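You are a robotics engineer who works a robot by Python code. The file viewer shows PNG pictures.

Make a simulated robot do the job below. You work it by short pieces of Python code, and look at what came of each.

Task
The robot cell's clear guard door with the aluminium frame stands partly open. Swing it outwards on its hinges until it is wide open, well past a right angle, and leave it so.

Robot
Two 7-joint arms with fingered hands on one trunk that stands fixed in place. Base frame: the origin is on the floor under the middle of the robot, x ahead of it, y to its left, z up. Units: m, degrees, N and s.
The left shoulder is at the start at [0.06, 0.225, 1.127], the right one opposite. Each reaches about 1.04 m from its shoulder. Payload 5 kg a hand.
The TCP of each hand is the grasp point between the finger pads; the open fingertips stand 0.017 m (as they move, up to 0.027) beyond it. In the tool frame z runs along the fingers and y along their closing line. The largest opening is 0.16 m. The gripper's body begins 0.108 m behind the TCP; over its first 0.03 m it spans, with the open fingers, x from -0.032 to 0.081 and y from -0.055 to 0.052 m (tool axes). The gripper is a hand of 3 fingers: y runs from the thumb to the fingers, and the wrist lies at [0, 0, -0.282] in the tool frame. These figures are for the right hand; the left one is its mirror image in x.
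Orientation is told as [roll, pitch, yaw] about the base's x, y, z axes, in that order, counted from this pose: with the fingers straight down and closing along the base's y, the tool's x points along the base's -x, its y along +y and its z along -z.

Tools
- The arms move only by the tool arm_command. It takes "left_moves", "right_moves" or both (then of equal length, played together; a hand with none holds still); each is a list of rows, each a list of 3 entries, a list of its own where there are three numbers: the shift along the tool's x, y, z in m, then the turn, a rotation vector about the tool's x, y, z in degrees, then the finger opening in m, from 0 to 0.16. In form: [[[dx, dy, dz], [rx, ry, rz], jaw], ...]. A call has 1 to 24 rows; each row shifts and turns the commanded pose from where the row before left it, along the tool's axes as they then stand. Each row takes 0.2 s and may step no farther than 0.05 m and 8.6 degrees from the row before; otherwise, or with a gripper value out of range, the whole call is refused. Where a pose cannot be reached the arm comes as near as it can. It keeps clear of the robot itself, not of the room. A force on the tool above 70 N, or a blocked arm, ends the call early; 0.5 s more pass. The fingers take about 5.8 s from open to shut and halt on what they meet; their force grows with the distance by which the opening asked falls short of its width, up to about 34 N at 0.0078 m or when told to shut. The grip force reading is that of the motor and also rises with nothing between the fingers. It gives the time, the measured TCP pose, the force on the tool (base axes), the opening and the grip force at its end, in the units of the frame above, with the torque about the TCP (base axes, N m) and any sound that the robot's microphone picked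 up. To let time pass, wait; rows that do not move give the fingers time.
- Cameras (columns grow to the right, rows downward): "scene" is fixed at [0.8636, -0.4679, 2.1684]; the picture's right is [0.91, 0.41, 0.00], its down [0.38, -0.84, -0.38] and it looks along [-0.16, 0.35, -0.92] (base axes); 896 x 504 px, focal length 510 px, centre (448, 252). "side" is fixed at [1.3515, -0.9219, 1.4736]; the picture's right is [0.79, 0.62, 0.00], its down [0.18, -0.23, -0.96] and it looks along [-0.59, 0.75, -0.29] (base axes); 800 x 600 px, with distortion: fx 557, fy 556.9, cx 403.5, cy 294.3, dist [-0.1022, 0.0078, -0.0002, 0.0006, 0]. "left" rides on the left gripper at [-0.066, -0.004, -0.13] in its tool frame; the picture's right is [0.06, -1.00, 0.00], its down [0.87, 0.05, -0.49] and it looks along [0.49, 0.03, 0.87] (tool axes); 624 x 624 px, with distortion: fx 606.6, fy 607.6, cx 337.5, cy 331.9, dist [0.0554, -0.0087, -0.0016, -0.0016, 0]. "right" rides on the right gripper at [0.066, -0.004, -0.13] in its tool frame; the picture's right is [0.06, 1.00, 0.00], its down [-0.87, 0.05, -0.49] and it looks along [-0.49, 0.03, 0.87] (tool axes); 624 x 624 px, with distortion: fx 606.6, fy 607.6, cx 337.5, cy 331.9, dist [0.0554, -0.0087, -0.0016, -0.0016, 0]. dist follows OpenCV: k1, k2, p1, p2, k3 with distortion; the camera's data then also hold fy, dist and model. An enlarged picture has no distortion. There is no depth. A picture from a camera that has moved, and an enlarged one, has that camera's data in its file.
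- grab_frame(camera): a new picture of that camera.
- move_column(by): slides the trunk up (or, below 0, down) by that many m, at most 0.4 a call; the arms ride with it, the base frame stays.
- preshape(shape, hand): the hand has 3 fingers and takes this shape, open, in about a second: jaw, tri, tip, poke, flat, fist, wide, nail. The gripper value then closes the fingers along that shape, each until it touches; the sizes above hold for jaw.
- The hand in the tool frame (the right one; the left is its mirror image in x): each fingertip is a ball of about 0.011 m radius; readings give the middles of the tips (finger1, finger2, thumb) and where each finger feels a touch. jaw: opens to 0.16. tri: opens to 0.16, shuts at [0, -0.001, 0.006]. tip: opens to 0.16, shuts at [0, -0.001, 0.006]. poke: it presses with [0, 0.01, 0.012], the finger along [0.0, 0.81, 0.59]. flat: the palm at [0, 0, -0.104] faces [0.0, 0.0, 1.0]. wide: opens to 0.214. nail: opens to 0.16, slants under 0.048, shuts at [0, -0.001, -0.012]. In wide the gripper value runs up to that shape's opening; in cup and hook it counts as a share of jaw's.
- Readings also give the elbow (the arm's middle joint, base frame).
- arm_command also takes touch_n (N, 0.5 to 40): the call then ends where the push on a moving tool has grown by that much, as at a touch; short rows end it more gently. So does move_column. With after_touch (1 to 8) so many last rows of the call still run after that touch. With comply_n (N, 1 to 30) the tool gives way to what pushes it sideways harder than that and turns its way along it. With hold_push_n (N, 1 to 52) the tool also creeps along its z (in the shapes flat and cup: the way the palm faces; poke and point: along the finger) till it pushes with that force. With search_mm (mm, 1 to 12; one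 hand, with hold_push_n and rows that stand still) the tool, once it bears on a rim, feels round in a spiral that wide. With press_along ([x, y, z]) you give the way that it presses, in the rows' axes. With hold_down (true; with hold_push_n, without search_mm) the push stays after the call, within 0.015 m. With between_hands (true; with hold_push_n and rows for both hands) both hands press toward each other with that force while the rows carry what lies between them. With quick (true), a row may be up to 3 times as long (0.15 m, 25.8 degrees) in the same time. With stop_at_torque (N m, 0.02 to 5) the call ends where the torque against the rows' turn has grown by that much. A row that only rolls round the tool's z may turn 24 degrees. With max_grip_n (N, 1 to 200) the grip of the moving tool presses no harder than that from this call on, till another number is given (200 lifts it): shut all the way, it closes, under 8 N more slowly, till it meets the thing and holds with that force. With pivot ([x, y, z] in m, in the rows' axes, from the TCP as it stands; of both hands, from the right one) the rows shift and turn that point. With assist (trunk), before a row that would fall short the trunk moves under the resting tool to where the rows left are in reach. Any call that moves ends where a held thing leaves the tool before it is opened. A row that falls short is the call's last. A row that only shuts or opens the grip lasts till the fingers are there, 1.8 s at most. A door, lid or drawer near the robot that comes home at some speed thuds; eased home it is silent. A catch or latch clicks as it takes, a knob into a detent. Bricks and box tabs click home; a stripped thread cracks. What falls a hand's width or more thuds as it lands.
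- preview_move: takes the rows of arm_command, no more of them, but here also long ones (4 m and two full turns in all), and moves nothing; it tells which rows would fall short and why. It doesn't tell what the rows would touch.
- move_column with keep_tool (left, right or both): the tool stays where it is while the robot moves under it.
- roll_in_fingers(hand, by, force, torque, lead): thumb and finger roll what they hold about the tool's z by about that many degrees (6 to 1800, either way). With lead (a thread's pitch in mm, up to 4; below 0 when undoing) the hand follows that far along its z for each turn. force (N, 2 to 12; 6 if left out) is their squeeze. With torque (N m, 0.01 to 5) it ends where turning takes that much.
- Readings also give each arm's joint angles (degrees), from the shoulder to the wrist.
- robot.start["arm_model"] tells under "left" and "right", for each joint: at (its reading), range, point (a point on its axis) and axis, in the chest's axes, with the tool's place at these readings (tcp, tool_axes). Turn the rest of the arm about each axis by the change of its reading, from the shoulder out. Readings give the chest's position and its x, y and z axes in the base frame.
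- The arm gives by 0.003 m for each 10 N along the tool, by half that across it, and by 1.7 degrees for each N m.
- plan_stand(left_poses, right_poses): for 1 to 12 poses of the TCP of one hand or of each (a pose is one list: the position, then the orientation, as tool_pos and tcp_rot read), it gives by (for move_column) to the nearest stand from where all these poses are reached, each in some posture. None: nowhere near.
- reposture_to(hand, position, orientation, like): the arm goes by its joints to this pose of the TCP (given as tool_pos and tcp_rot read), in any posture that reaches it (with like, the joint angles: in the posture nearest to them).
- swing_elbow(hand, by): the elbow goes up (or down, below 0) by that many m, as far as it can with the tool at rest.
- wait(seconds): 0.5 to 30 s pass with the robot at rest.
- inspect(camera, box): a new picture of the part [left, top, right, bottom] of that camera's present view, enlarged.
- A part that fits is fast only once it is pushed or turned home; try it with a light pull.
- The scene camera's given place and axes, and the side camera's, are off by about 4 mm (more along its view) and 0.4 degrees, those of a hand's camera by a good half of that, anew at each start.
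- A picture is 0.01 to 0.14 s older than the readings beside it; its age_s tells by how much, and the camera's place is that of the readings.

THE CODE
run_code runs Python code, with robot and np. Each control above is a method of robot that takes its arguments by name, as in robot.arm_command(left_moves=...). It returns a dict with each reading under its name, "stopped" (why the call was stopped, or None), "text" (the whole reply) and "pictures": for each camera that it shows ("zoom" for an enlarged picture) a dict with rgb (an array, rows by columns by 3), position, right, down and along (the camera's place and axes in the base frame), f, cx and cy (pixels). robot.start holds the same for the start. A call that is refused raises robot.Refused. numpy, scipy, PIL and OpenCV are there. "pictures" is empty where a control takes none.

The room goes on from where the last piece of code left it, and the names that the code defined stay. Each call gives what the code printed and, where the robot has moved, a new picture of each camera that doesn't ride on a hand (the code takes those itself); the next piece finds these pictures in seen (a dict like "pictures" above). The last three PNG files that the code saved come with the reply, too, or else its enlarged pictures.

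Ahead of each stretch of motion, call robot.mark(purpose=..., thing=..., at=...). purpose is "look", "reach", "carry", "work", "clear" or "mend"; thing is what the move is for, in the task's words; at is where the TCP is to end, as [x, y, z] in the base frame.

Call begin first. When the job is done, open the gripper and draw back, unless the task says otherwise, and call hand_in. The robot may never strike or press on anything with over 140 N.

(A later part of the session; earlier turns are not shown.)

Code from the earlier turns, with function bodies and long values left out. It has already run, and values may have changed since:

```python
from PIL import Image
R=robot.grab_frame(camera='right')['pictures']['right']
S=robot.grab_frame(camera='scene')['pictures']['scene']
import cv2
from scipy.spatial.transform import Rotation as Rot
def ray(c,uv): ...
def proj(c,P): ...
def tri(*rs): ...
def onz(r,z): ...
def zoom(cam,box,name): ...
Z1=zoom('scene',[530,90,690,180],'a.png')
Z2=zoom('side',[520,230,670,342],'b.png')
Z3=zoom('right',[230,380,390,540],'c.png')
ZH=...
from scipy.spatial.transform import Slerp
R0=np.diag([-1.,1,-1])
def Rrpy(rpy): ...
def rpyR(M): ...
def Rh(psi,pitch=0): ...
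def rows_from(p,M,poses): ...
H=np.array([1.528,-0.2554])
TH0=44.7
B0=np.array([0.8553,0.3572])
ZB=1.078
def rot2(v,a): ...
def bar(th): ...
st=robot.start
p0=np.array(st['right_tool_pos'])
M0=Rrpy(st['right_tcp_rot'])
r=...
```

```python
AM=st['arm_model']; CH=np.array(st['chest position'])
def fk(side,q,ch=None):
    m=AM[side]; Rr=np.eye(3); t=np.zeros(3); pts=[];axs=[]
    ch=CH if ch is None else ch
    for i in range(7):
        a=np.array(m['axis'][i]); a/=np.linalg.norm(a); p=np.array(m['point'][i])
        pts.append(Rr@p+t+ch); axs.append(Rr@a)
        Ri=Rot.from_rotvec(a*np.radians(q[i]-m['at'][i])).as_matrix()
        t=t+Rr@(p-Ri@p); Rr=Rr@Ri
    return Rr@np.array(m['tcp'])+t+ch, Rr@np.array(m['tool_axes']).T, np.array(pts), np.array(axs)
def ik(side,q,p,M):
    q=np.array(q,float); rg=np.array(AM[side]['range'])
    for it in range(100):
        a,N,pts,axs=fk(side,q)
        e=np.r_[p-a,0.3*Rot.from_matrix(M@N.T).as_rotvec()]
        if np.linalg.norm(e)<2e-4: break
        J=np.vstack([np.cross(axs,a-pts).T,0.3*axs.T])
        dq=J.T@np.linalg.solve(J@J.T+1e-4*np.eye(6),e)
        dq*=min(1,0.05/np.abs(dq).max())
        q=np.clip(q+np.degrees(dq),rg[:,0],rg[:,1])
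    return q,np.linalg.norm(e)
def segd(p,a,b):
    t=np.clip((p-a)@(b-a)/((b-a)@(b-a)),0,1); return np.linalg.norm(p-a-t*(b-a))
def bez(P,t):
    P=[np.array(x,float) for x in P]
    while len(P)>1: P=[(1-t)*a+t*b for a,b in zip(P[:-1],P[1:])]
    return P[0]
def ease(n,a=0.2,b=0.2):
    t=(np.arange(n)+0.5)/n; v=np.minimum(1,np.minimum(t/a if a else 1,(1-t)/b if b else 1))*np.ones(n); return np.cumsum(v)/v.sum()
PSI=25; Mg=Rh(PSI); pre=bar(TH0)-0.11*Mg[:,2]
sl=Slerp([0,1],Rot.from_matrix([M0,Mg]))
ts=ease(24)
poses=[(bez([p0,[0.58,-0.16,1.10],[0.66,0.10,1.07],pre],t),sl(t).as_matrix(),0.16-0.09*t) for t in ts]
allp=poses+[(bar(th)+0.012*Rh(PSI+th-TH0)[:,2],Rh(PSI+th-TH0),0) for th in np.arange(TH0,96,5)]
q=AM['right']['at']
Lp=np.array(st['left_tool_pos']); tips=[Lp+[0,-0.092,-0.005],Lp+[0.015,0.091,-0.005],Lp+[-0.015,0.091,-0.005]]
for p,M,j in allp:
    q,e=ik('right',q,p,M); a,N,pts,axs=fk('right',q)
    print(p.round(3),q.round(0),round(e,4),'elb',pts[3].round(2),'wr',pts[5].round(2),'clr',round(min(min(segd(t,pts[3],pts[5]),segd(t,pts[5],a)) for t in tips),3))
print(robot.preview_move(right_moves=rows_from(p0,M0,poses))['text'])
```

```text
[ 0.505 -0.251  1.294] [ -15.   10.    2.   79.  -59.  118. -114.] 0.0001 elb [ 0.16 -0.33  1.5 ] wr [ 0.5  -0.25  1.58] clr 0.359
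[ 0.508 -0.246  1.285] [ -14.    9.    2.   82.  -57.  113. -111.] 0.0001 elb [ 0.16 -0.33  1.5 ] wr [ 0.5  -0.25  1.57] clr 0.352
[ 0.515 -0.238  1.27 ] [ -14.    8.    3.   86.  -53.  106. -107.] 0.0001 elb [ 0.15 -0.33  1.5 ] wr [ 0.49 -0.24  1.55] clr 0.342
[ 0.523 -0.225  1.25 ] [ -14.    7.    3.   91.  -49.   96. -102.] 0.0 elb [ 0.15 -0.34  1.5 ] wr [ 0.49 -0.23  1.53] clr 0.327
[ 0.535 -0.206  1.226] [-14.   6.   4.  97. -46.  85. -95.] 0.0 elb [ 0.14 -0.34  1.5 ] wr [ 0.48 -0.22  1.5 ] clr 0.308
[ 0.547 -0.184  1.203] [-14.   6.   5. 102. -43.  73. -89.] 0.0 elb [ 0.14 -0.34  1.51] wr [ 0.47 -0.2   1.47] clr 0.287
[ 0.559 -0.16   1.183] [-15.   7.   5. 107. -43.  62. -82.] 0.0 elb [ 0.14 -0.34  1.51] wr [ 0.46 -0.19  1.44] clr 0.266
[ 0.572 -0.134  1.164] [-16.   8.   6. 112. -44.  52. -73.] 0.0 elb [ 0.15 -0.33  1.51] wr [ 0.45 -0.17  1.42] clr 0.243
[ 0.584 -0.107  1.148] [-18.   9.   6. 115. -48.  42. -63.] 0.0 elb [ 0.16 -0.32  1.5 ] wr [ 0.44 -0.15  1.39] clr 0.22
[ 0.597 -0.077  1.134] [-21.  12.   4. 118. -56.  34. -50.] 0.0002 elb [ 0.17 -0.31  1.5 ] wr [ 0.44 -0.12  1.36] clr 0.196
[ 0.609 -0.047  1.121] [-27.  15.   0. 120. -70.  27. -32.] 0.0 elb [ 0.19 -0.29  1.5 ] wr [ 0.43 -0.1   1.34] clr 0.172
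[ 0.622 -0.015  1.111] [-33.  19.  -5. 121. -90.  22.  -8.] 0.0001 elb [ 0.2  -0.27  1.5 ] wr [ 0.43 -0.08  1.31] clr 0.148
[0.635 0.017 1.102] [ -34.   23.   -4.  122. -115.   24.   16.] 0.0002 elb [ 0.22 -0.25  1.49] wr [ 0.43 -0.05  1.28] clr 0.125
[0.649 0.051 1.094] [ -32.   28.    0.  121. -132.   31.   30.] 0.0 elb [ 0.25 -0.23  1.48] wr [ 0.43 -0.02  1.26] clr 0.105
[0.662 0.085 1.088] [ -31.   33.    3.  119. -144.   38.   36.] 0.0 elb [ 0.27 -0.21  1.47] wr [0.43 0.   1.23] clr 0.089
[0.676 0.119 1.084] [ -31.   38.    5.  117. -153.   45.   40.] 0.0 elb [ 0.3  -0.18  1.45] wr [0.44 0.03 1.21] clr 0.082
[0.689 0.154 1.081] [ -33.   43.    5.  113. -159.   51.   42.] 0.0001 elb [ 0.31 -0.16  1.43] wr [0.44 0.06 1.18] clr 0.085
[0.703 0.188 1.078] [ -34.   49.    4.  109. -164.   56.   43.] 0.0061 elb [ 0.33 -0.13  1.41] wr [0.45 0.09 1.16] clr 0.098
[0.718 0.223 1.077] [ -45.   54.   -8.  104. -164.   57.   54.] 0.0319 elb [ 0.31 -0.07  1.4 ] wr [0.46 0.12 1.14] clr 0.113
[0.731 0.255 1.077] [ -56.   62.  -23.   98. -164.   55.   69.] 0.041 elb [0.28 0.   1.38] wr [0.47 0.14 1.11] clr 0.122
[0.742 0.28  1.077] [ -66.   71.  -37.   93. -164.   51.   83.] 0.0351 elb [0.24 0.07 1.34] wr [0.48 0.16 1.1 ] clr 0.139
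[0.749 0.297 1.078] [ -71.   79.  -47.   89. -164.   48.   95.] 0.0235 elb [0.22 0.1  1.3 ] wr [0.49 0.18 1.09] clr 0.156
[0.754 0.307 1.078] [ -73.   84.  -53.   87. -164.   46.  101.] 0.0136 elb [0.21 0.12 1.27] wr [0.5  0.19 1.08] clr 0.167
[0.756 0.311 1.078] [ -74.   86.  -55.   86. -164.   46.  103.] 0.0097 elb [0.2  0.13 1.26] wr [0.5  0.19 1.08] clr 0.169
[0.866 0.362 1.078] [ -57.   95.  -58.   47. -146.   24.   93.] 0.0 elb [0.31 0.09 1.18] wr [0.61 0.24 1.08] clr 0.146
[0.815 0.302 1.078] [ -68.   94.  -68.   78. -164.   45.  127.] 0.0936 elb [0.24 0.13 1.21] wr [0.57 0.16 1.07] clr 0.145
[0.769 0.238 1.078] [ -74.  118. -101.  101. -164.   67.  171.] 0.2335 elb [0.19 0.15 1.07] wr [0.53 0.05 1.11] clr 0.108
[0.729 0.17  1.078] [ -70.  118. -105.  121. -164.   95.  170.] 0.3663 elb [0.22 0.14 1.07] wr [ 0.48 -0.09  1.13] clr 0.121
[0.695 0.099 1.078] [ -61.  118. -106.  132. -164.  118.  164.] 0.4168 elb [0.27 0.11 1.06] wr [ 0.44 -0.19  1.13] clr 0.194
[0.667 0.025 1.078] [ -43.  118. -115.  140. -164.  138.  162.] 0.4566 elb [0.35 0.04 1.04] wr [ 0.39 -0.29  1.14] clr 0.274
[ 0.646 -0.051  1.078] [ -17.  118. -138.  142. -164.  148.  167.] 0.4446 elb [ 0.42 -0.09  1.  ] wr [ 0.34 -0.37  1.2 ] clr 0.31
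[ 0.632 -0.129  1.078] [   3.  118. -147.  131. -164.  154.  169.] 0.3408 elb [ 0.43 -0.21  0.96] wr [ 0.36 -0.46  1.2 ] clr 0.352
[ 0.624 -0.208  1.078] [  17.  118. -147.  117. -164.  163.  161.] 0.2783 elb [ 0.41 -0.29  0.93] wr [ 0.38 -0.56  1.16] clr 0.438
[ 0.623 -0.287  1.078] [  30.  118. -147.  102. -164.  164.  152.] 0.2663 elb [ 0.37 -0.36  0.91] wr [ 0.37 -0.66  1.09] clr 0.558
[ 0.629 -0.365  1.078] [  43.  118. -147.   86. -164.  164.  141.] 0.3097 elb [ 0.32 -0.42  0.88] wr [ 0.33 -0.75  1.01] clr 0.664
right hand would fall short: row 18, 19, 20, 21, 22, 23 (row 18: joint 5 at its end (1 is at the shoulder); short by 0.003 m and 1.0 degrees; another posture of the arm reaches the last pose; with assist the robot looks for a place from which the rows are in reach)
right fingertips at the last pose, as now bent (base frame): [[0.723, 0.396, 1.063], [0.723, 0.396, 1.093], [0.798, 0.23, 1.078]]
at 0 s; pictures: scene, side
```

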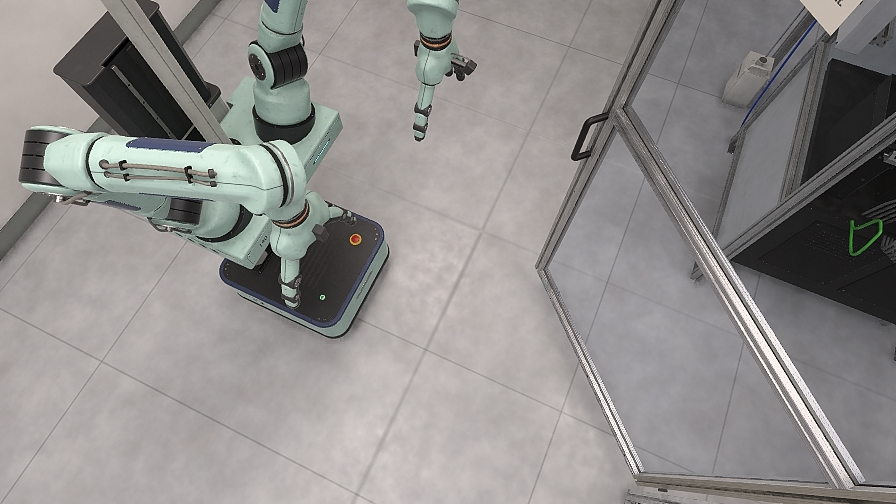

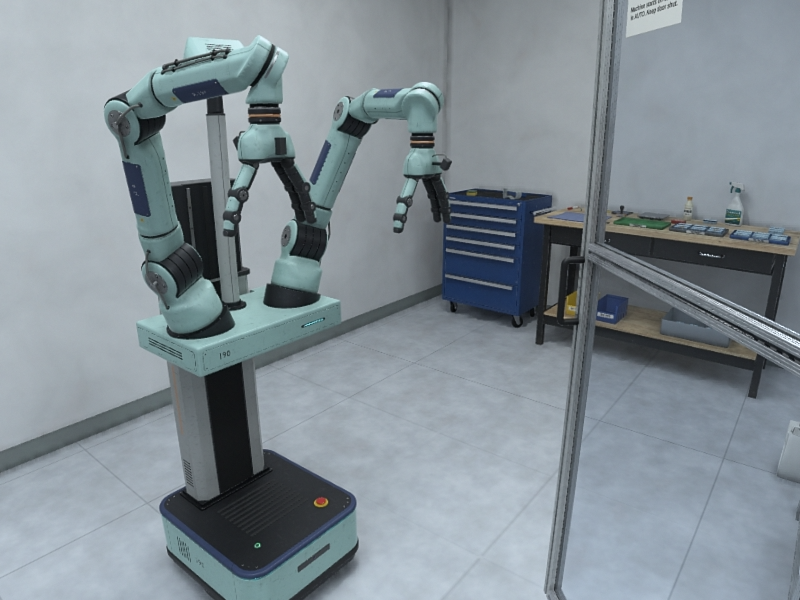

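```python
PSI=27; Mg=Rh(PSI); pre=bar(TH0)-0.10*Mg[:,2]
q0=np.array(AM['right']['at'])
q1,e=ik('right',[-35,55,10,87,0,-55,-110],pre,Mg); print(q1,e,fk('right',q1)[2][3])
def clr(q):
    a,N,pts,axs=fk('right',q); return min(min(segd(t,pts[3],pts[5]),segd(t,pts[5],a)) for t in tips)
def sim(poses,q,verbose=True):
    out=[]
    for p,M,j in poses:
        q,e=ik('right',q,p,M); a,N,pts,axs=fk('right',q); out.append(q)
        if verbose: print(p.round(3),q.round(0),round(e,4),'elb',pts[3].round(2),'wr',pts[5].round(2),'clr',round(clr(q),3))
    return out
def ortho(M):
    U,_,V=np.linalg.svd(M); return U@V
def reach(n):
    P=[q0,[-14,12,4,112,-30,20,-100],[-10,52,12,122,-5,-75,-110],q1]
    out=[]
    for t in ease(n,0.15,0.2):
        a,N,_,_=fk('right',bez(P,t)); out.append((a,ortho(N),0.16-0.09*t))
    out[-1]=(pre,Mg,0.07)
    return out
poses=reach(24)
pull=[(bar(th)+0.008*Rh(PSI+th-TH0)[:,2],Rh(PSI+th-TH0),0) for th in np.arange(TH0,96,5)]
qs=sim(poses+pull,q0)
rows=rows_from(p0,M0,poses)
print([ (round(np.linalg.norm(r[0]),3),round(np.linalg.norm(r[1]),1)) for r in rows])
print(robot.preview_move(right_moves=rows)['text'])
```

```text
[ -30.7309   69.2872   12.3503   84.3249   31.4997  -66.7184 -107.2436] 3.509239270481102e-06 [ 0.3906 -0.067   1.2969]
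[ 0.508 -0.251  1.293] [ -15.   10.    2.   79.  -59.  117. -115.] 0.0001 elb [ 0.17 -0.33  1.5 ] wr [ 0.5  -0.25  1.57] clr 0.358
[ 0.523 -0.249  1.28 ] [ -14.   10.    3.   82.  -58.  111. -114.] 0.0 elb [ 0.17 -0.33  1.5 ] wr [ 0.51 -0.24  1.56] clr 0.353
[ 0.548 -0.24   1.26 ] [ -14.   11.    3.   85.  -55.  101. -112.] 0.0001 elb [ 0.17 -0.33  1.5 ] wr [ 0.51 -0.23  1.54] clr 0.343
[ 0.584 -0.219  1.233] [ -13.   12.    5.   89.  -51.   86. -111.] 0.0 elb [ 0.18 -0.33  1.5 ] wr [ 0.52 -0.22  1.51] clr 0.324
[ 0.618 -0.188  1.206] [ -12.   14.    6.   93.  -47.   72. -109.] 0.0 elb [ 0.19 -0.33  1.49] wr [ 0.52 -0.2   1.47] clr 0.299
[ 0.647 -0.149  1.183] [ -11.   16.    8.   97.  -43.   58. -107.] 0.0002 elb [ 0.2  -0.32  1.49] wr [ 0.53 -0.18  1.44] clr 0.272
[ 0.671 -0.106  1.162] [  -9.   19.   10.  100.  -40.   44. -106.] 0.0001 elb [ 0.22 -0.32  1.48] wr [ 0.53 -0.16  1.4 ] clr 0.244
[ 0.689 -0.061  1.145] [  -9.   22.   12.  102.  -38.   31. -103.] 0.0001 elb [ 0.24 -0.31  1.48] wr [ 0.53 -0.15  1.36] clr 0.217
[ 0.701 -0.017  1.132] [ -9.  25.  12. 105. -38.  19. -99.] 0.0001 elb [ 0.26 -0.31  1.47] wr [ 0.53 -0.13  1.33] clr 0.192
[0.71  0.025 1.122] [-12.  28.  10. 106. -38.   6. -94.] 0.0001 elb [ 0.28 -0.29  1.46] wr [ 0.53 -0.11  1.3 ] clr 0.17
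[0.716 0.063 1.115] [-18.  31.   3. 108. -34.  -8. -90.] 0.0001 elb [ 0.29 -0.26  1.46] wr [ 0.53 -0.09  1.26] clr 0.152
[0.721 0.097 1.109] [-22.  35.  -2. 108. -27. -20. -90.] 0.0 elb [ 0.3  -0.24  1.45] wr [ 0.53 -0.07  1.23] clr 0.137
[0.724 0.127 1.105] [-25.  39.  -4. 108. -19. -30. -91.] 0.0001 elb [ 0.32 -0.21  1.44] wr [ 0.53 -0.05  1.2 ] clr 0.127
[0.727 0.153 1.101] [-27.  43.  -4. 108. -12. -39. -92.] 0.0 elb [ 0.33 -0.19  1.43] wr [ 0.53 -0.03  1.18] clr 0.121
[0.731 0.177 1.098] [-28.  46.  -4. 107.  -6. -47. -93.] 0.0 elb [ 0.34 -0.17  1.41] wr [ 0.52 -0.01  1.15] clr 0.12
[0.735 0.198 1.094] [-29.  50.  -4. 105.   1. -54. -94.] 0.0 elb [ 0.35 -0.15  1.4 ] wr [0.52 0.02 1.13] clr 0.124
[0.74  0.217 1.089] [-31.  54.  -3. 103.   7. -59. -94.] 0.0 elb [ 0.36 -0.13  1.38] wr [0.52 0.04 1.11] clr 0.124
[0.745 0.236 1.084] [-32.  57.  -3. 100.  13. -62. -95.] 0.0 elb [ 0.37 -0.11  1.36] wr [0.52 0.07 1.1 ] clr 0.117
[0.751 0.255 1.08 ] [-34.  61.  -2.  97.  18. -65. -96.] 0.0 elb [ 0.37 -0.09  1.35] wr [0.52 0.1  1.09] clr 0.11
[0.757 0.274 1.077] [-35.  64.  -1.  93.  24. -66. -97.] 0.0 elb [ 0.37 -0.07  1.34] wr [0.52 0.13 1.08] clr 0.105
[0.762 0.29  1.077] [-37.  66.  -0.  89.  28. -65. -98.] 0.0001 elb [ 0.37 -0.05  1.33] wr [0.52 0.15 1.08] clr 0.103
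[0.764 0.302 1.077] [-38.  67.   0.  87.  31. -65. -98.] 0.0 elb [ 0.37 -0.04  1.32] wr [0.52 0.17 1.08] clr 0.102
[0.766 0.309 1.078] [-38.  68.   1.  85.  33. -64. -99.] 0.0 elb [ 0.36 -0.04  1.31] wr [0.52 0.18 1.08] clr 0.102
[0.766 0.312 1.078] [-38.  68.   1.  84.  33. -64. -99.] 0.0 elb [ 0.36 -0.04  1.31] wr [0.52 0.18 1.08] clr 0.102
[0.862 0.361 1.078] [ -38.   83.   -3.   50.   31.  -41. -110.] 0.0 elb [0.38 0.   1.22] wr [0.61 0.23 1.08] clr 0.094
[0.811 0.3   1.078] [-33.  70.   1.  78.  18. -55. -96.] 0.0 elb [ 0.39 -0.06  1.3 ] wr [0.57 0.15 1.08] clr 0.086
[0.766 0.236 1.078] [-26.  61.   3.  96.   9. -64. -88.] 0.0001 elb [ 0.39 -0.13  1.34] wr [0.54 0.07 1.08] clr 0.128
[0.726 0.168 1.078] [-18.  53.   3. 109.  -3. -70. -82.] 0.0 elb [ 0.39 -0.19  1.36] wr [ 0.52 -0.02  1.08] clr 0.176
[0.692 0.096 1.078] [-10.  47.   1. 118. -16. -74. -75.] 0.0 elb [ 0.37 -0.25  1.38] wr [ 0.5  -0.11  1.08] clr 0.197
[0.664 0.022 1.078] [ -2.  41.  -2. 122. -32. -77. -67.] 0.0002 elb [ 0.36 -0.31  1.39] wr [ 0.49 -0.2   1.08] clr 0.218
[ 0.643 -0.055  1.078] [  6.  38.  -6. 122. -49. -82. -56.] 0.0 elb [ 0.33 -0.35  1.39] wr [ 0.49 -0.29  1.08] clr 0.247
[ 0.629 -0.132  1.078] [ 14.  36.  -9. 116. -62. -89. -44.] 0.0 elb [ 0.32 -0.39  1.39] wr [ 0.5  -0.38  1.08] clr 0.297
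[ 0.622 -0.211  1.078] [  22.   37.  -10.  106.  -71. -100.  -31.] 0.0 elb [ 0.31 -0.43  1.37] wr [ 0.51 -0.47  1.08] clr 0.361
[ 0.622 -0.29   1.078] [  30.   41.   -7.   92.  -75. -112.  -16.] 0.0 elb [ 0.31 -0.46  1.34] wr [ 0.53 -0.56  1.08] clr 0.431
[ 0.628 -0.369  1.078] [  39.   48.   -1.   72.  -75. -126.    3.] 0.0 elb [ 0.31 -0.5   1.28] wr [ 0.56 -0.64  1.08] clr 0.505
[(np.float64(0.007), np.float64(1.5)), (np.float64(0.019), np.float64(4.2)), (np.float64(0.034), np.float64(6.9)), (np.float64(0.05), np.float64(9.4)), (np.float64(0.053), np.float64(9.5)), (np.float64(0.054), np.float64(9.2)), (np.float64(0.053), np.float64(8.8)), (np.float64(0.051), np.float64(8.3)), (np.float64(0.048), np.float64(7.8)), (np.float64(0.044), np.float64(7.3)), (np.float64(0.039), np.float64(6.7)), (np.float64(0.035), np.float64(6.0)), (np.float64(0.03), np.float64(5.4)), (np.float64(0.027), np.float64(4.9)), (np.float64(0.024), np.float64(4.3)), (np.float64(0.022), np.float64(3.9)), (np.float64(0.021), np.float64(3.5)), (np.float64(0.02), np.float64(3.3)), (np.float64(0.021), np.float64(3.3)), (np.float64(0.02), np.float64(3.3)), (np.float64(0.016), np.float64(2.9)), (np.float64(0.012), np.float64(2.3)), (np.float64(0.008), np.float64(1.5)), (np.float64(0.003), np.float64(0.5))]
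every row is in reach
right fingertips at the last pose, as now bent (base frame): [[0.73, 0.396, 1.063], [0.73, 0.396, 1.093], [0.811, 0.233, 1.078]]
at 0 s; pictures: scene, side
```

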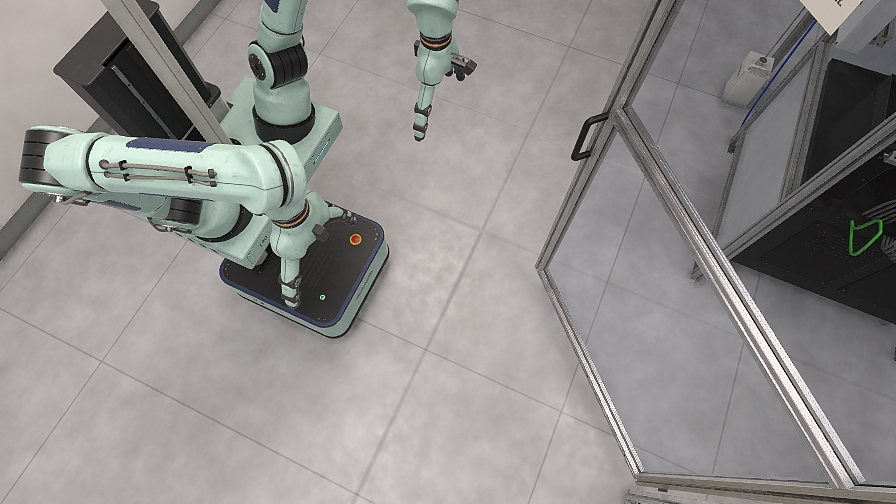

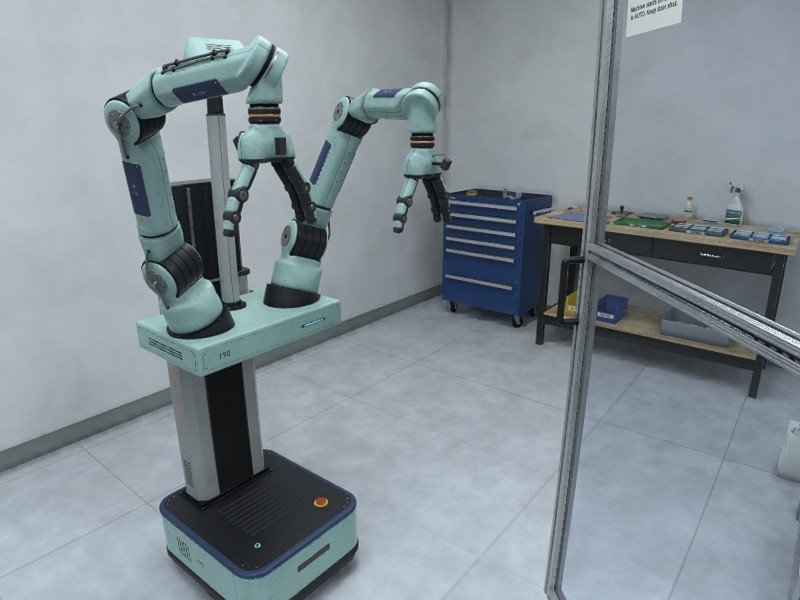

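```python
def resample(dense,n,a=0.15,b=0.2,wr=0.05/8.6):
    P=np.array([d[0] for d in dense]); Rs=Rot.from_matrix([d[1] for d in dense]); J=np.array([d[2] for d in dense])
    dp=np.linalg.norm(np.diff(P,axis=0),axis=1); dr=np.degrees((Rs[:-1].inv()*Rs[1:]).magnitude())*wr
    s=np.r_[0,np.cumsum(np.hypot(dp,dr)+1e-9)]; s/=s[-1]; sl=Slerp(s,Rs)
    return [(np.array([np.interp(t,s,P[:,k]) for k in range(3)]),sl(min(t,1)).as_matrix(),float(np.interp(t,s,J))) for t in ease(n,a,b)]
Pq=[q0,[-14,12,4,112,-30,20,-100],[-16,48,12,116,0,-60,-110],q1]
dense=[]
a0=fk('right',q0)[0]
for t in np.linspace(0,1,200):
    a,N,_,_=fk('right',bez(Pq,t)); dense.append((a+(1-t)*(p0-a0),ortho(N),0))
poses=resample(dense,24)
poses=[(p,M,0.16-0.10*(i+1)/24) for i,(p,M,_) in enumerate(poses)]
Lq=np.array([0.48,0.35,1.29]); ML=Rrpy(st['left_tcp_rot'])
tl=np.r_[ease(12,0.3,0.3),np.ones(12)]
lposes=[(Lp+(Lq-Lp)*t,ML,0.16) for t in tl]
tips=[Lq+[0,-0.092,-0.005],Lq+[0.015,0.091,-0.005],Lq+[-0.015,0.091,-0.005]]
qs=sim(poses+pull[:4],q0)
rows=rows_from(p0,M0,poses); lrows=rows_from(Lp,ML,lposes)
print(max(np.linalg.norm(r[0]) for r in rows),max(np.linalg.norm(r[1]) for r in rows))
print(robot.preview_move(right_moves=rows,left_moves=lrows)['text'])
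# the same wrist passage followed by grasp and pull
chk=poses[:16]+[poses[19],poses[23]]+[pull[i] for i in (0,2,4,6,8,10)]
print(robot.preview_move(right_moves=rows_from(p0,M0,chk),left_moves=lrows)['text'])
```

```text
[ 0.507 -0.252  1.295] [ -15.   10.    2.   79.  -60.  118. -115.] 0.0 elb [ 0.17 -0.33  1.5 ] wr [ 0.5  -0.25  1.58] clr 0.511
[ 0.517 -0.251  1.286] [ -14.   10.    2.   80.  -59.  114. -115.] 0.0001 elb [ 0.17 -0.33  1.5 ] wr [ 0.51 -0.25  1.57] clr 0.51
[ 0.533 -0.247  1.273] [ -14.   11.    3.   83.  -57.  107. -114.] 0.0 elb [ 0.17 -0.33  1.5 ] wr [ 0.51 -0.24  1.55] clr 0.507
[ 0.557 -0.236  1.255] [ -13.   11.    4.   86.  -54.   97. -112.] 0.0 elb [ 0.17 -0.33  1.5 ] wr [ 0.51 -0.23  1.53] clr 0.498
[ 0.58  -0.219  1.237] [ -13.   12.    5.   88.  -51.   88. -111.] 0.0 elb [ 0.18 -0.33  1.5 ] wr [ 0.52 -0.22  1.51] clr 0.485
[ 0.603 -0.199  1.221] [ -12.   13.    6.   91.  -48.   78. -110.] 0.0 elb [ 0.18 -0.33  1.5 ] wr [ 0.52 -0.21  1.49] clr 0.47
[ 0.623 -0.174  1.206] [ -12.   14.    7.   94.  -45.   69. -109.] 0.0 elb [ 0.19 -0.32  1.49] wr [ 0.52 -0.19  1.47] clr 0.453
[ 0.642 -0.147  1.192] [ -11.   15.    8.   96.  -43.   60. -108.] 0.0 elb [ 0.2  -0.32  1.49] wr [ 0.52 -0.18  1.45] clr 0.434
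[ 0.658 -0.117  1.18 ] [ -10.   17.   10.   98.  -41.   51. -107.] 0.0 elb [ 0.21 -0.32  1.49] wr [ 0.53 -0.17  1.42] clr 0.415
[ 0.672 -0.084  1.169] [ -10.   19.   11.  100.  -38.   42. -105.] 0.0 elb [ 0.22 -0.32  1.48] wr [ 0.53 -0.16  1.4 ] clr 0.395
[ 0.684 -0.051  1.16 ] [  -9.   21.   12.  101.  -37.   33. -103.] 0.0 elb [ 0.24 -0.31  1.48] wr [ 0.53 -0.14  1.38] clr 0.375
[ 0.695 -0.016  1.152] [ -10.   23.   13.  103.  -36.   24. -101.] 0.0 elb [ 0.25 -0.31  1.47] wr [ 0.53 -0.13  1.35] clr 0.355
[0.703 0.02  1.146] [-11.  26.  13. 104. -36.  14. -97.] 0.0001 elb [ 0.26 -0.3   1.47] wr [ 0.53 -0.11  1.33] clr 0.335
[0.71  0.055 1.141] [-14.  29.   9. 105. -35.   4. -92.] 0.0001 elb [ 0.28 -0.28  1.46] wr [ 0.53 -0.09  1.3 ] clr 0.316
[0.716 0.091 1.136] [-20.  32.   3. 106. -31.  -8. -89.] 0.0 elb [ 0.29 -0.25  1.46] wr [ 0.53 -0.07  1.28] clr 0.297
[0.722 0.127 1.133] [-26.  35.  -2. 106. -24. -20. -88.] 0.0 elb [ 0.3  -0.22  1.45] wr [ 0.53 -0.05  1.25] clr 0.279
[0.728 0.163 1.129] [-29.  40.  -5. 106. -15. -31. -89.] 0.0 elb [ 0.31 -0.19  1.44] wr [ 0.53 -0.02  1.22] clr 0.262
[0.734 0.197 1.122] [-32.  46.  -6. 104.  -5. -42. -90.] 0.0 elb [ 0.33 -0.16  1.42] wr [0.53 0.02 1.18] clr 0.248
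[0.742 0.231 1.113] [-35.  52.  -6. 101.   6. -52. -91.] 0.0 elb [ 0.34 -0.12  1.4 ] wr [0.52 0.06 1.15] clr 0.237
[0.751 0.261 1.1  ] [-37.  58.  -6.  96.  17. -58. -92.] 0.0 elb [ 0.35 -0.08  1.37] wr [0.52 0.1  1.12] clr 0.228
[0.758 0.284 1.09 ] [-39.  63.  -5.  92.  25. -62. -93.] 0.0 elb [ 0.35 -0.05  1.35] wr [0.52 0.14 1.1 ] clr 0.211
[0.763 0.3   1.083] [-41.  66.  -5.  88.  30. -63. -94.] 0.0 elb [ 0.35 -0.04  1.33] wr [0.52 0.16 1.08] clr 0.2
[0.765 0.309 1.079] [-41.  68.  -4.  85.  33. -63. -95.] 0.0 elb [ 0.35 -0.02  1.32] wr [0.52 0.18 1.08] clr 0.194
[0.766 0.312 1.078] [-42.  69.  -4.  84.  34. -63. -95.] 0.0001 elb [ 0.35 -0.02  1.32] wr [0.52 0.18 1.08] clr 0.192
[0.862 0.361 1.078] [ -40.   83.   -8.   50.   32.  -40. -106.] 0.0 elb [0.37 0.01 1.22] wr [0.61 0.23 1.08] clr 0.19
[0.811 0.3   1.078] [-35.  70.  -4.  78.  19. -55. -92.] 0.0 elb [ 0.38 -0.05  1.3 ] wr [0.57 0.15 1.08] clr 0.22
[0.766 0.236 1.078] [-29.  60.  -2.  96.   9. -65. -84.] 0.0001 elb [ 0.38 -0.11  1.34] wr [0.54 0.07 1.08] clr 0.276
[0.726 0.168 1.078] [-22.  53.  -2. 109.  -2. -71. -77.] 0.0 elb [ 0.38 -0.17  1.37] wr [ 0.52 -0.02  1.08] clr 0.311
0.03708338091913417 6.390222188026042
every row is in reach
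left fingertips at the last pose, as now bent (base frame): [[0.494, 0.441, 1.284], [0.464, 0.441, 1.284], [0.479, 0.258, 1.285]]
right fingertips at the last pose, as now bent (base frame): [[0.73, 0.396, 1.063], [0.73, 0.396, 1.093], [0.811, 0.233, 1.078]]
every row is in reach
left fingertips at the last pose, as now bent (base frame): [[0.494, 0.441, 1.284], [0.464, 0.441, 1.284], [0.479, 0.258, 1.285]]
right fingertips at the last pose, as now bent (base frame): [[0.542, -0.342, 1.063], [0.542, -0.342, 1.093], [0.719, -0.384, 1.078]]
at 0 s; pictures: scene, side
```

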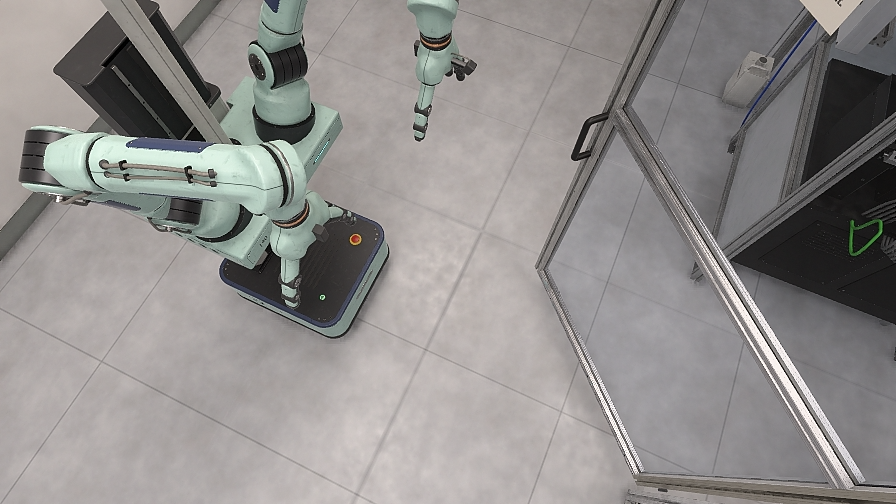

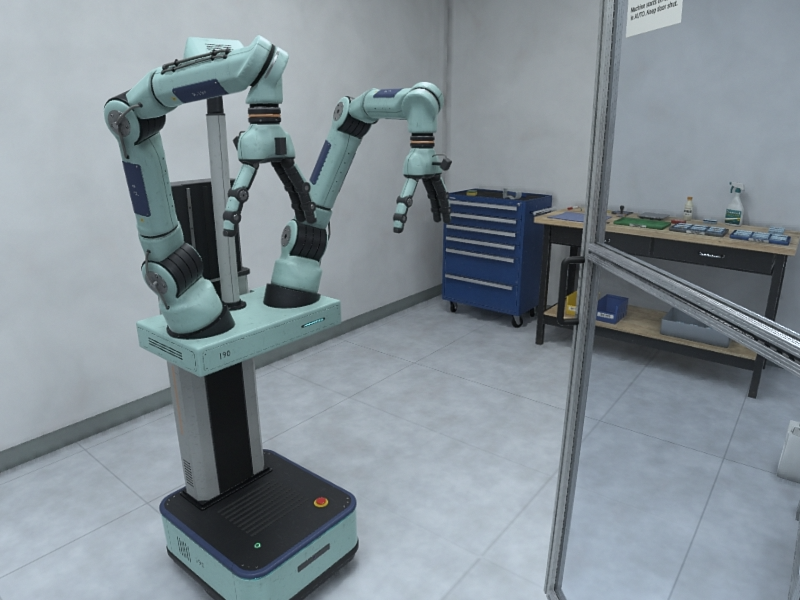

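```python
robot.mark(purpose='reach',thing="guard door's handle",at=[float(x) for x in pre])
r=robot.arm_command(right_moves=rows,left_moves=lrows); print(r['text'])
cp,cM=poses[-1][0],poses[-1][1]
R1=robot.grab_frame(camera='right')['pictures']['right']; Image.fromarray(R1['rgb']).resize((1248,1248),Image.LANCZOS).save('a.png')
print(proj(R1,[[0.8545,0.3569,1.158],[0.8562,0.3576,0.9978],[0.8904,0.3911,1.1583]]))
```

```text
time: 5.3
left_tool_pos: [0.4782, 0.35, 1.2913]
left_tcp_rot: [0.0, 0.0, 0.0]
left_wrist_force: [-0.7, 0.4, 0.2]
left_ft_torque: [0.01, 0.02, 0.01]
left_finger_gap: 0.16
left_gripper_force: 0.0
left_shape: jaw
left_fingertips: [[-0.015, 0.0912, 0.0062], [0.0154, 0.0908, 0.006], [0.0002, -0.0911, 0.0053]]
left_joint angles: [-10.2, 4.6, -6.0, 81.3, -59.0, 117.3, 53.2]
left_elbow: [0.1274, 0.3535, 1.5038]
right_tool_pos: [0.7651, 0.3136, 1.0773]
right_tcp_rot: [-58.4, -89.8, 85.5]
right_wrist_force: [-0.5, 0.2, -1.0]
right_ft_torque: [-0.02, 0.0, 0.0]
right_finger_gap: 0.0594
right_gripper_force: 0.0
right_shape: jaw
right_fingertips: [[0.0149, 0.0399, 0.0067], [-0.0151, 0.0398, 0.0061], [0.0001, -0.0427, 0.005]]
right_joint angles: [-43.4, 69.0, -6.7, 84.0, 34.4, -62.3, -93.1]
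right_elbow: [0.3413, -0.0127, 1.3174]
left joints allow a turn about the tool's z of: [220.0, -120.0]
right joints allow a turn about the tool's z of: [360.0, -140.0]
trunk travel left (down, up): [-0.515, 0.075]
chest position: [0.0005, 0.001, 1.126]
chest axes: [[1.0, 0.0, -0.0002], [0.0, 1.0, -0.0001], [0.0002, 0.0001, 1.0]]
[[320.9302 367.3238]
 [345.0613 -67.8689]
 [350.3505 319.3195]]
at 5 s; pictures: scene, side, a.png
```

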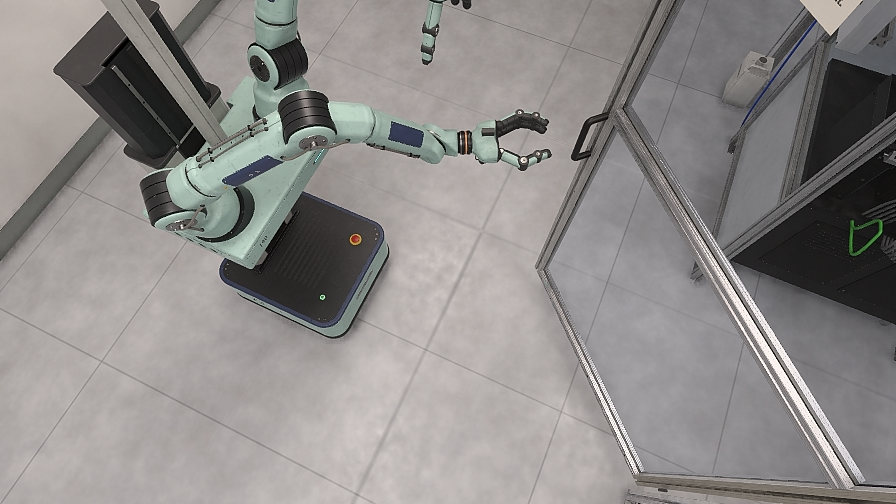

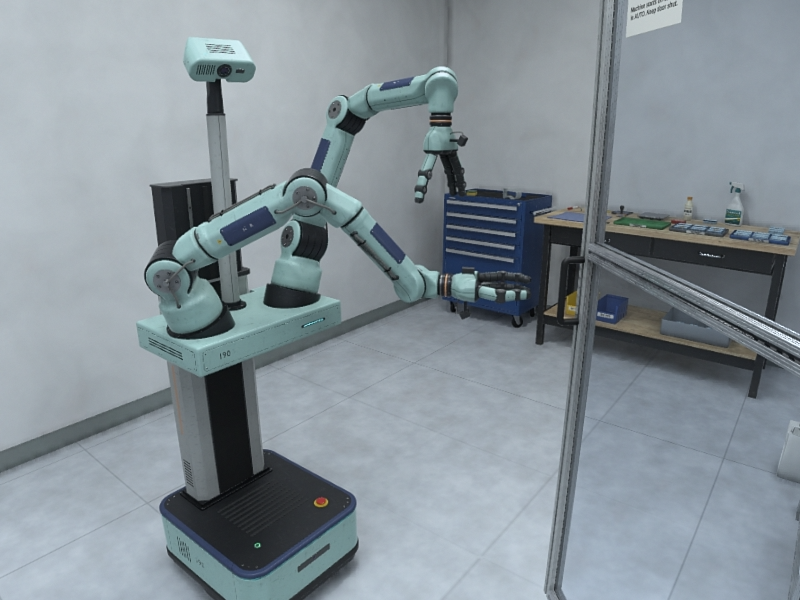

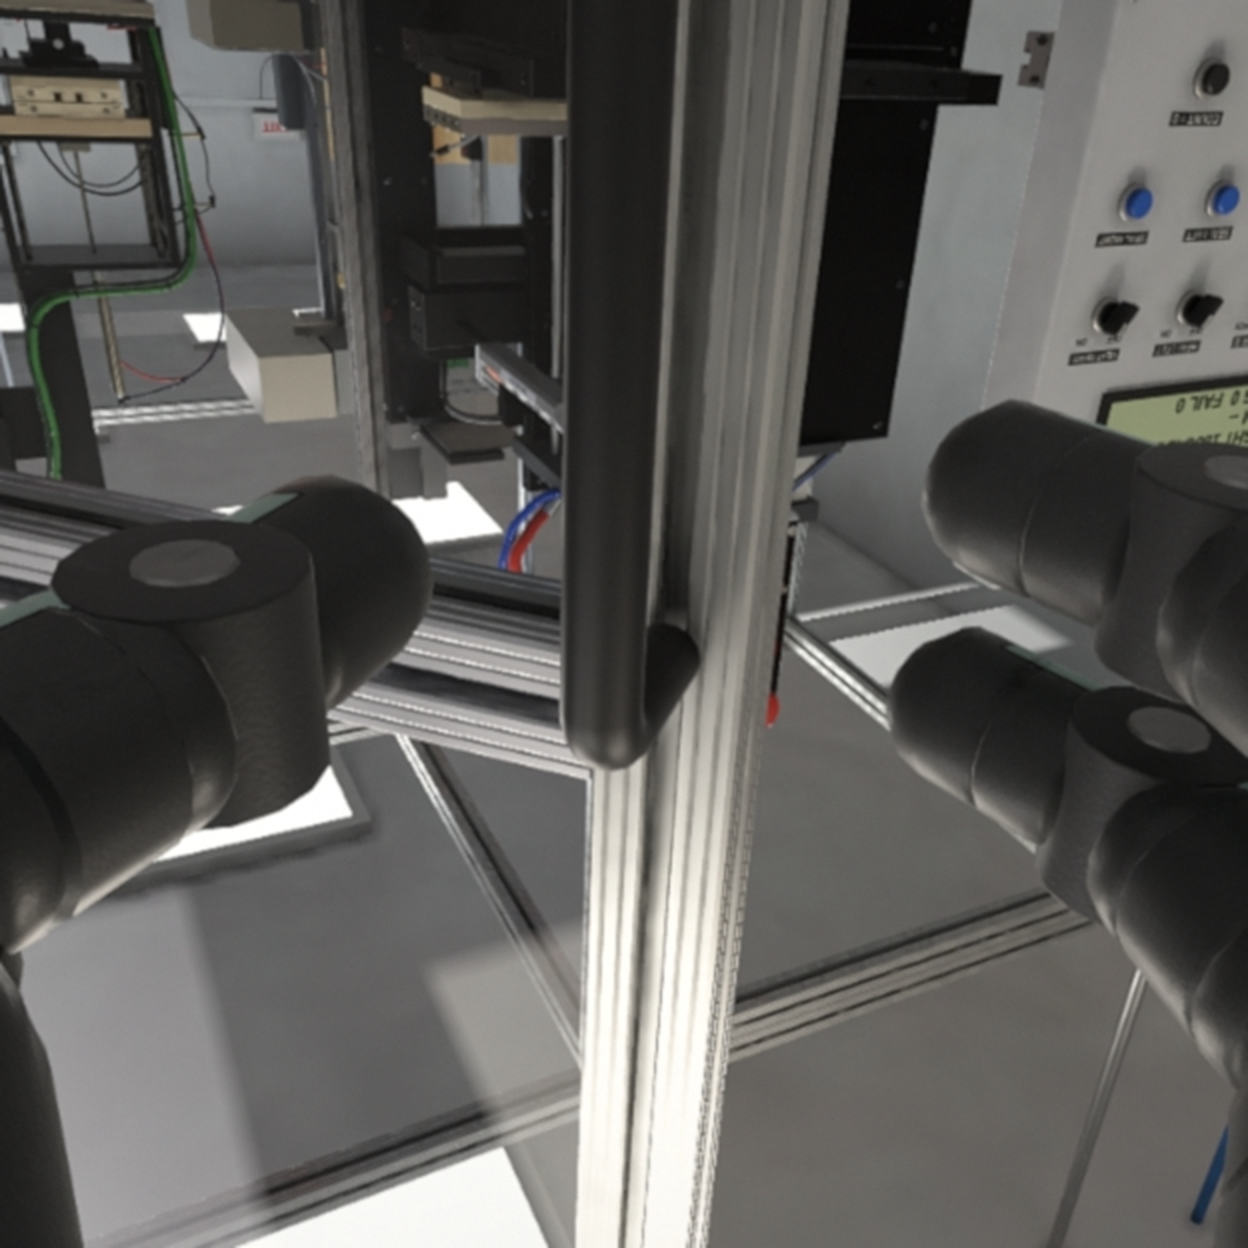

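```python
z=robot.inspect(camera='right',box=[494,100,624,230])['pictures']['zoom']; Image.fromarray(z['rgb'][::-1,::-1]).save('a.png')
Z7=zoom('right',[240,260,400,420],'b.png')
Z8=zoom('scene',[470,90,630,180],'c.png')
print('top corner',tri(ray(Z1,(323,178)),ray(Z2,(236,168)),*[ray(R1,(303,359))]*10))
print('top root',tri(ray(Z1,(432,145)),ray(Z2,(334,166)),*[ray(R1,(332,329))]*10))
Mm=Rrpy(r['right_tcp_rot']); pm=np.array(r['right_tool_pos'])
T=np.array([pm+Mm@np.array(t) for t in r['right_fingertips']])
print(T); print(proj(R1,T)*2); print(proj(Z8,T))
for v in (10,100,200,270):
    print(v,R1['rgb'][v,275:345].mean(1).round(0).astype(int))
```

```text
top corner (array([0.8592, 0.3509, 1.1561]), [0.007872651984476637, 0.005945630951034869, 0.0010939394426363494, 0.0010939394426363494, 0.0010939394426363494, 0.0010939394426363494, 0.0010939394426363494, 0.0010939394426363494, 0.0010939394426363494, 0.0010939394426363494, 0.0010939394426363494, 0.0010939394426363494])
top root (array([0.8925, 0.3822, 1.1633]), [0.006577956327040443, 0.005934468801006893, 0.00027922298540995115, 0.00027922298540995115, 0.00027922298540995115, 0.00027922298540995115, 0.00027922298540995115, 0.00027922298540995115, 0.00027922298540995115, 0.00027922298540995115, 0.00027922298540995115, 0.00027922298540995115])
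[[0.7529 0.3521 1.0623]
 [0.7524 0.3519 1.0923]
 [0.789  0.2779 1.0773]]
[[1017.8583  495.2136]
 [ 971.998   713.3755]
 [ 321.8244  577.0057]]
[[386.5791 240.785 ]
 [396.2735 201.3159]
 [410.0219 374.5128]]
10 [ 24  25  27  27  26  28  26  25  37  45  40  31  26  26  27  26  27  28
  29  30  30  30  30  31  30  31  29  31  31  30  31  29  29  28  29  28
  28  28  28  27  28  27  28  27  29  27  28  29  28  28  29  28  26  28
  28  27  26  25  26  26  28  32  37  61  96 109 103 100  94  66]
100 [ 32  66 103 117 102  80  48  40  59  52  37  30  29  28  30  30  32  32
  34  34  34  36  34  34  35  34  34  32  32  32  32  30  31  29  28  29
  29  29  29  31  30  29  30  30  31  31  30  30  30  29  29  30  29  30
  29  31  34  36  54  88 105 109 109 106  79  61  53  47  45  45]
200 [ 62  61  55  52  51  54  72  82  67  43  34  32  30  33  34  36  37  38
  38  39  39  41  38  39  39  38  38  37  35  36  34  33  34  34  34  34
  34  34  34  34  34  35  35  35  35  34  32  34  32  33  34  36  39  62
 100 118 118 113  92  70  60  51  50  50  50  52  52  52  52  56]
270 [104 104 103 102 102 104 100  72  49  40  36  35  38  40  43  45  47  48
  48  49  48  48  47  46  44  43  41  41  41  39  39  38  39  40  39  40
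  41  42  40  42  40  38  38  35  34  33  33  33  35  49  83 113 119 115
 104  72  47  33  28  30  35  38  37  38  39  41  45  45  47  46]
at 5 s; pictures: a.png, b.png, c.png
```

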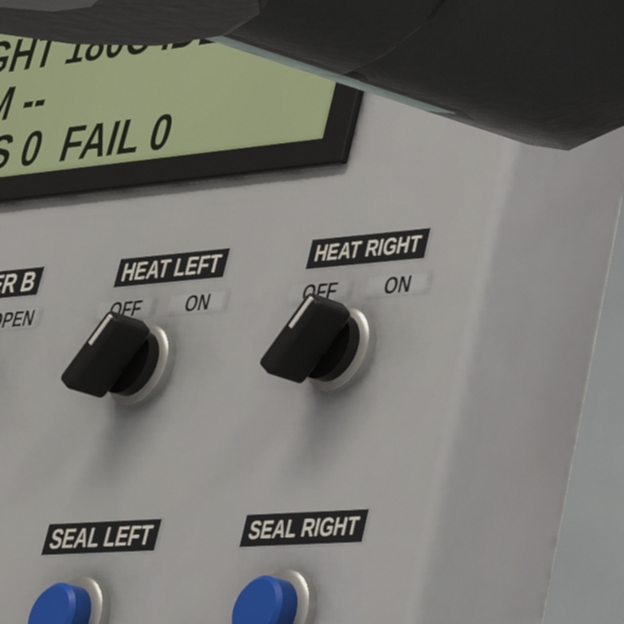

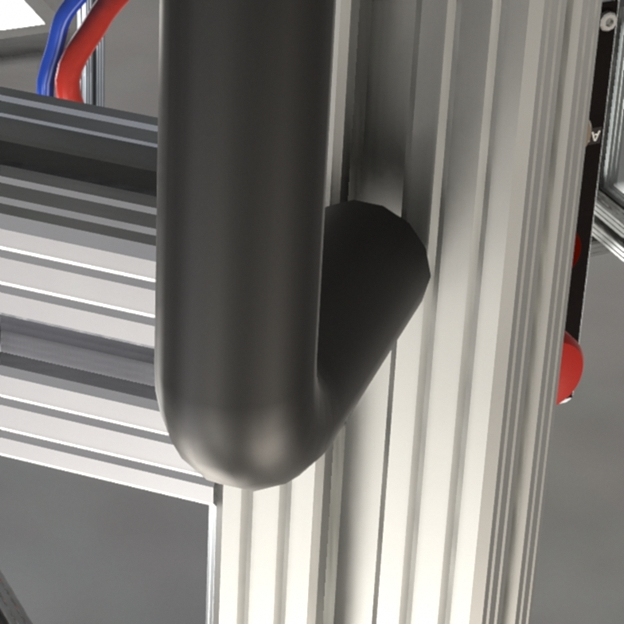

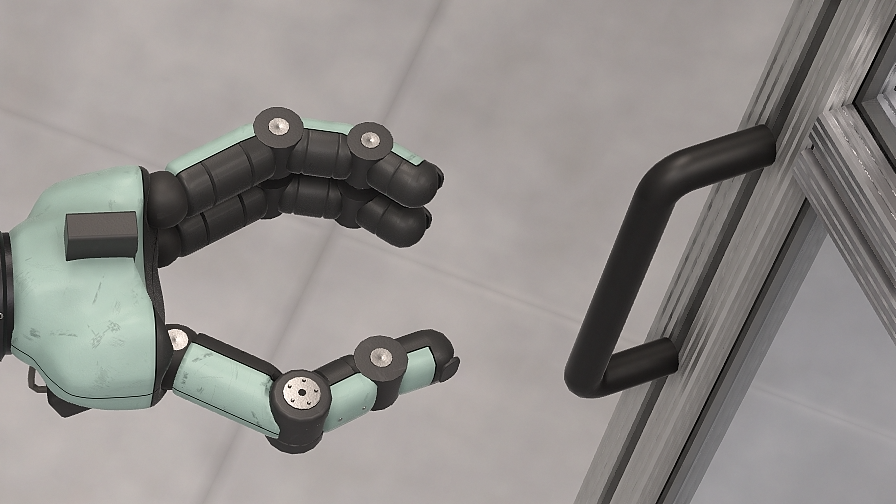

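```python
obs=np.array([[404,222],[414,183],[430,354.]]); off=(obs-proj(Z8,T)).mean(0); print(off)
pt,e=tri(ray(Z8,np.array((659,178))-off),ray(Z7,(238,400))); print('top',pt,e)
pr,e=tri(ray(Z8,np.array((768,145))-off),ray(Z7,(360,270))); print('root',pr,e)
print('bottom',onz(ray(Z8,np.array((582,384))-off),pt[2]-0.16))
for uv1,uv2 in [((282,200),(328.5,200)),((282,270),(328.5-0.5,270))]: pass
d1=ray(Z7,(157,200))[1][:2]; d2=ray(Z7,(324,200))[1][:2]
a1=np.arctan2(d1[1],d1[0]);a2=np.arctan2(d2[1],d2[0])
for dia in (0.018,0.02):
    D=dia/2/np.sin(abs(a1-a2)/2); print(dia,Z7['position'][:2]+D*np.array([np.cos((a1+a2)/2),np.sin((a1+a2)/2)]))
print(Mm.T@(pt-pm))
```

```text
[ 18.3752 -19.2046]
top [0.8543 0.3482 1.1544] [0.001340142132549369, 0.0013401421325491577]
root [0.8901 0.3801 1.1613] [0.0007676165355427147, 0.0007676165355426339]
bottom [0.8561 0.3496 0.9944]
0.018 [0.8582 0.3482]
0.02 [0.8811 0.359 ]
[-0.0772 -0.0101  0.095 ]
at 5 s; pictures: none, as the robot has not moved
```

```python
B0=np.array([0.856,0.3482]); ZB=1.078
def go(poses,**kw):
    global cp,cM
    rr=robot.arm_command(right_moves=rows_from(cp,cM,poses),**kw)
    cp,cM=poses[-1][0],poses[-1][1]
    print('stopped',rr['stopped']); print('\n'.join(l for l in rr['text'].split('\n') if not l.startswith(('left','chest a','trunk'))))
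    return rr
bias=cp-pm
g=bar(TH0)+0.005*Mg[:,2]+bias*[1,1,0]
ts=ease(7,0.3,0.45)
ps=[(bez([cp,g-0.05*Mg[:,2],g],t),Mg,0.06-0.028*(i+1)/7) for i,t in enumerate(ts)]+[(g,Mg,0.0)]
robot.mark(purpose='reach',thing="guard door's handle",at=[float(x) for x in g])
r=go(ps)
Z9=zoom('scene',[490,90,650,180],'a.png')
R2=robot.grab_frame(camera='right')['pictures']['right']; Image.fromarray(R2['rgb']).save('b.png')
```

```text
stopped stopped in row 8 (right hand): the held thing left the tool; the commanded pose is now the measured one
time: 10.0
right_tool_pos: [0.8653, 0.3477, 1.0754]
right_tcp_rot: [-2.0, -90.0, 29.3]
right_wrist_force: [3.0, -1.8, -0.8]
right_ft_torque: [0.0, -0.02, 0.11]
right_finger_gap: 0.0006
right_gripper_force: 34.1
right_shape: jaw
right_fingertips: [[0.0154, 0.0002, 0.0034], [-0.0145, 0.0008, 0.0028], [-0.0003, -0.0072, 0.0011]]
right_touch: [-, -, [-0.0001, -0.0093, -0.0209]]
right_joint angles: [-39.8, 81.7, -9.4, 53.3, 29.6, -40.8, -101.9]
right_elbow: [0.3763, 0.0083, 1.2317]
right joints allow a turn about the tool's z of: [360.0, -190.0]
chest position: [0.0007, 0.0009, 1.1261]
stopped in row 8 (right hand): the held thing left the tool; the commanded pose is now the measured one
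at 10 s; pictures: scene, side, a.png, b.png
```

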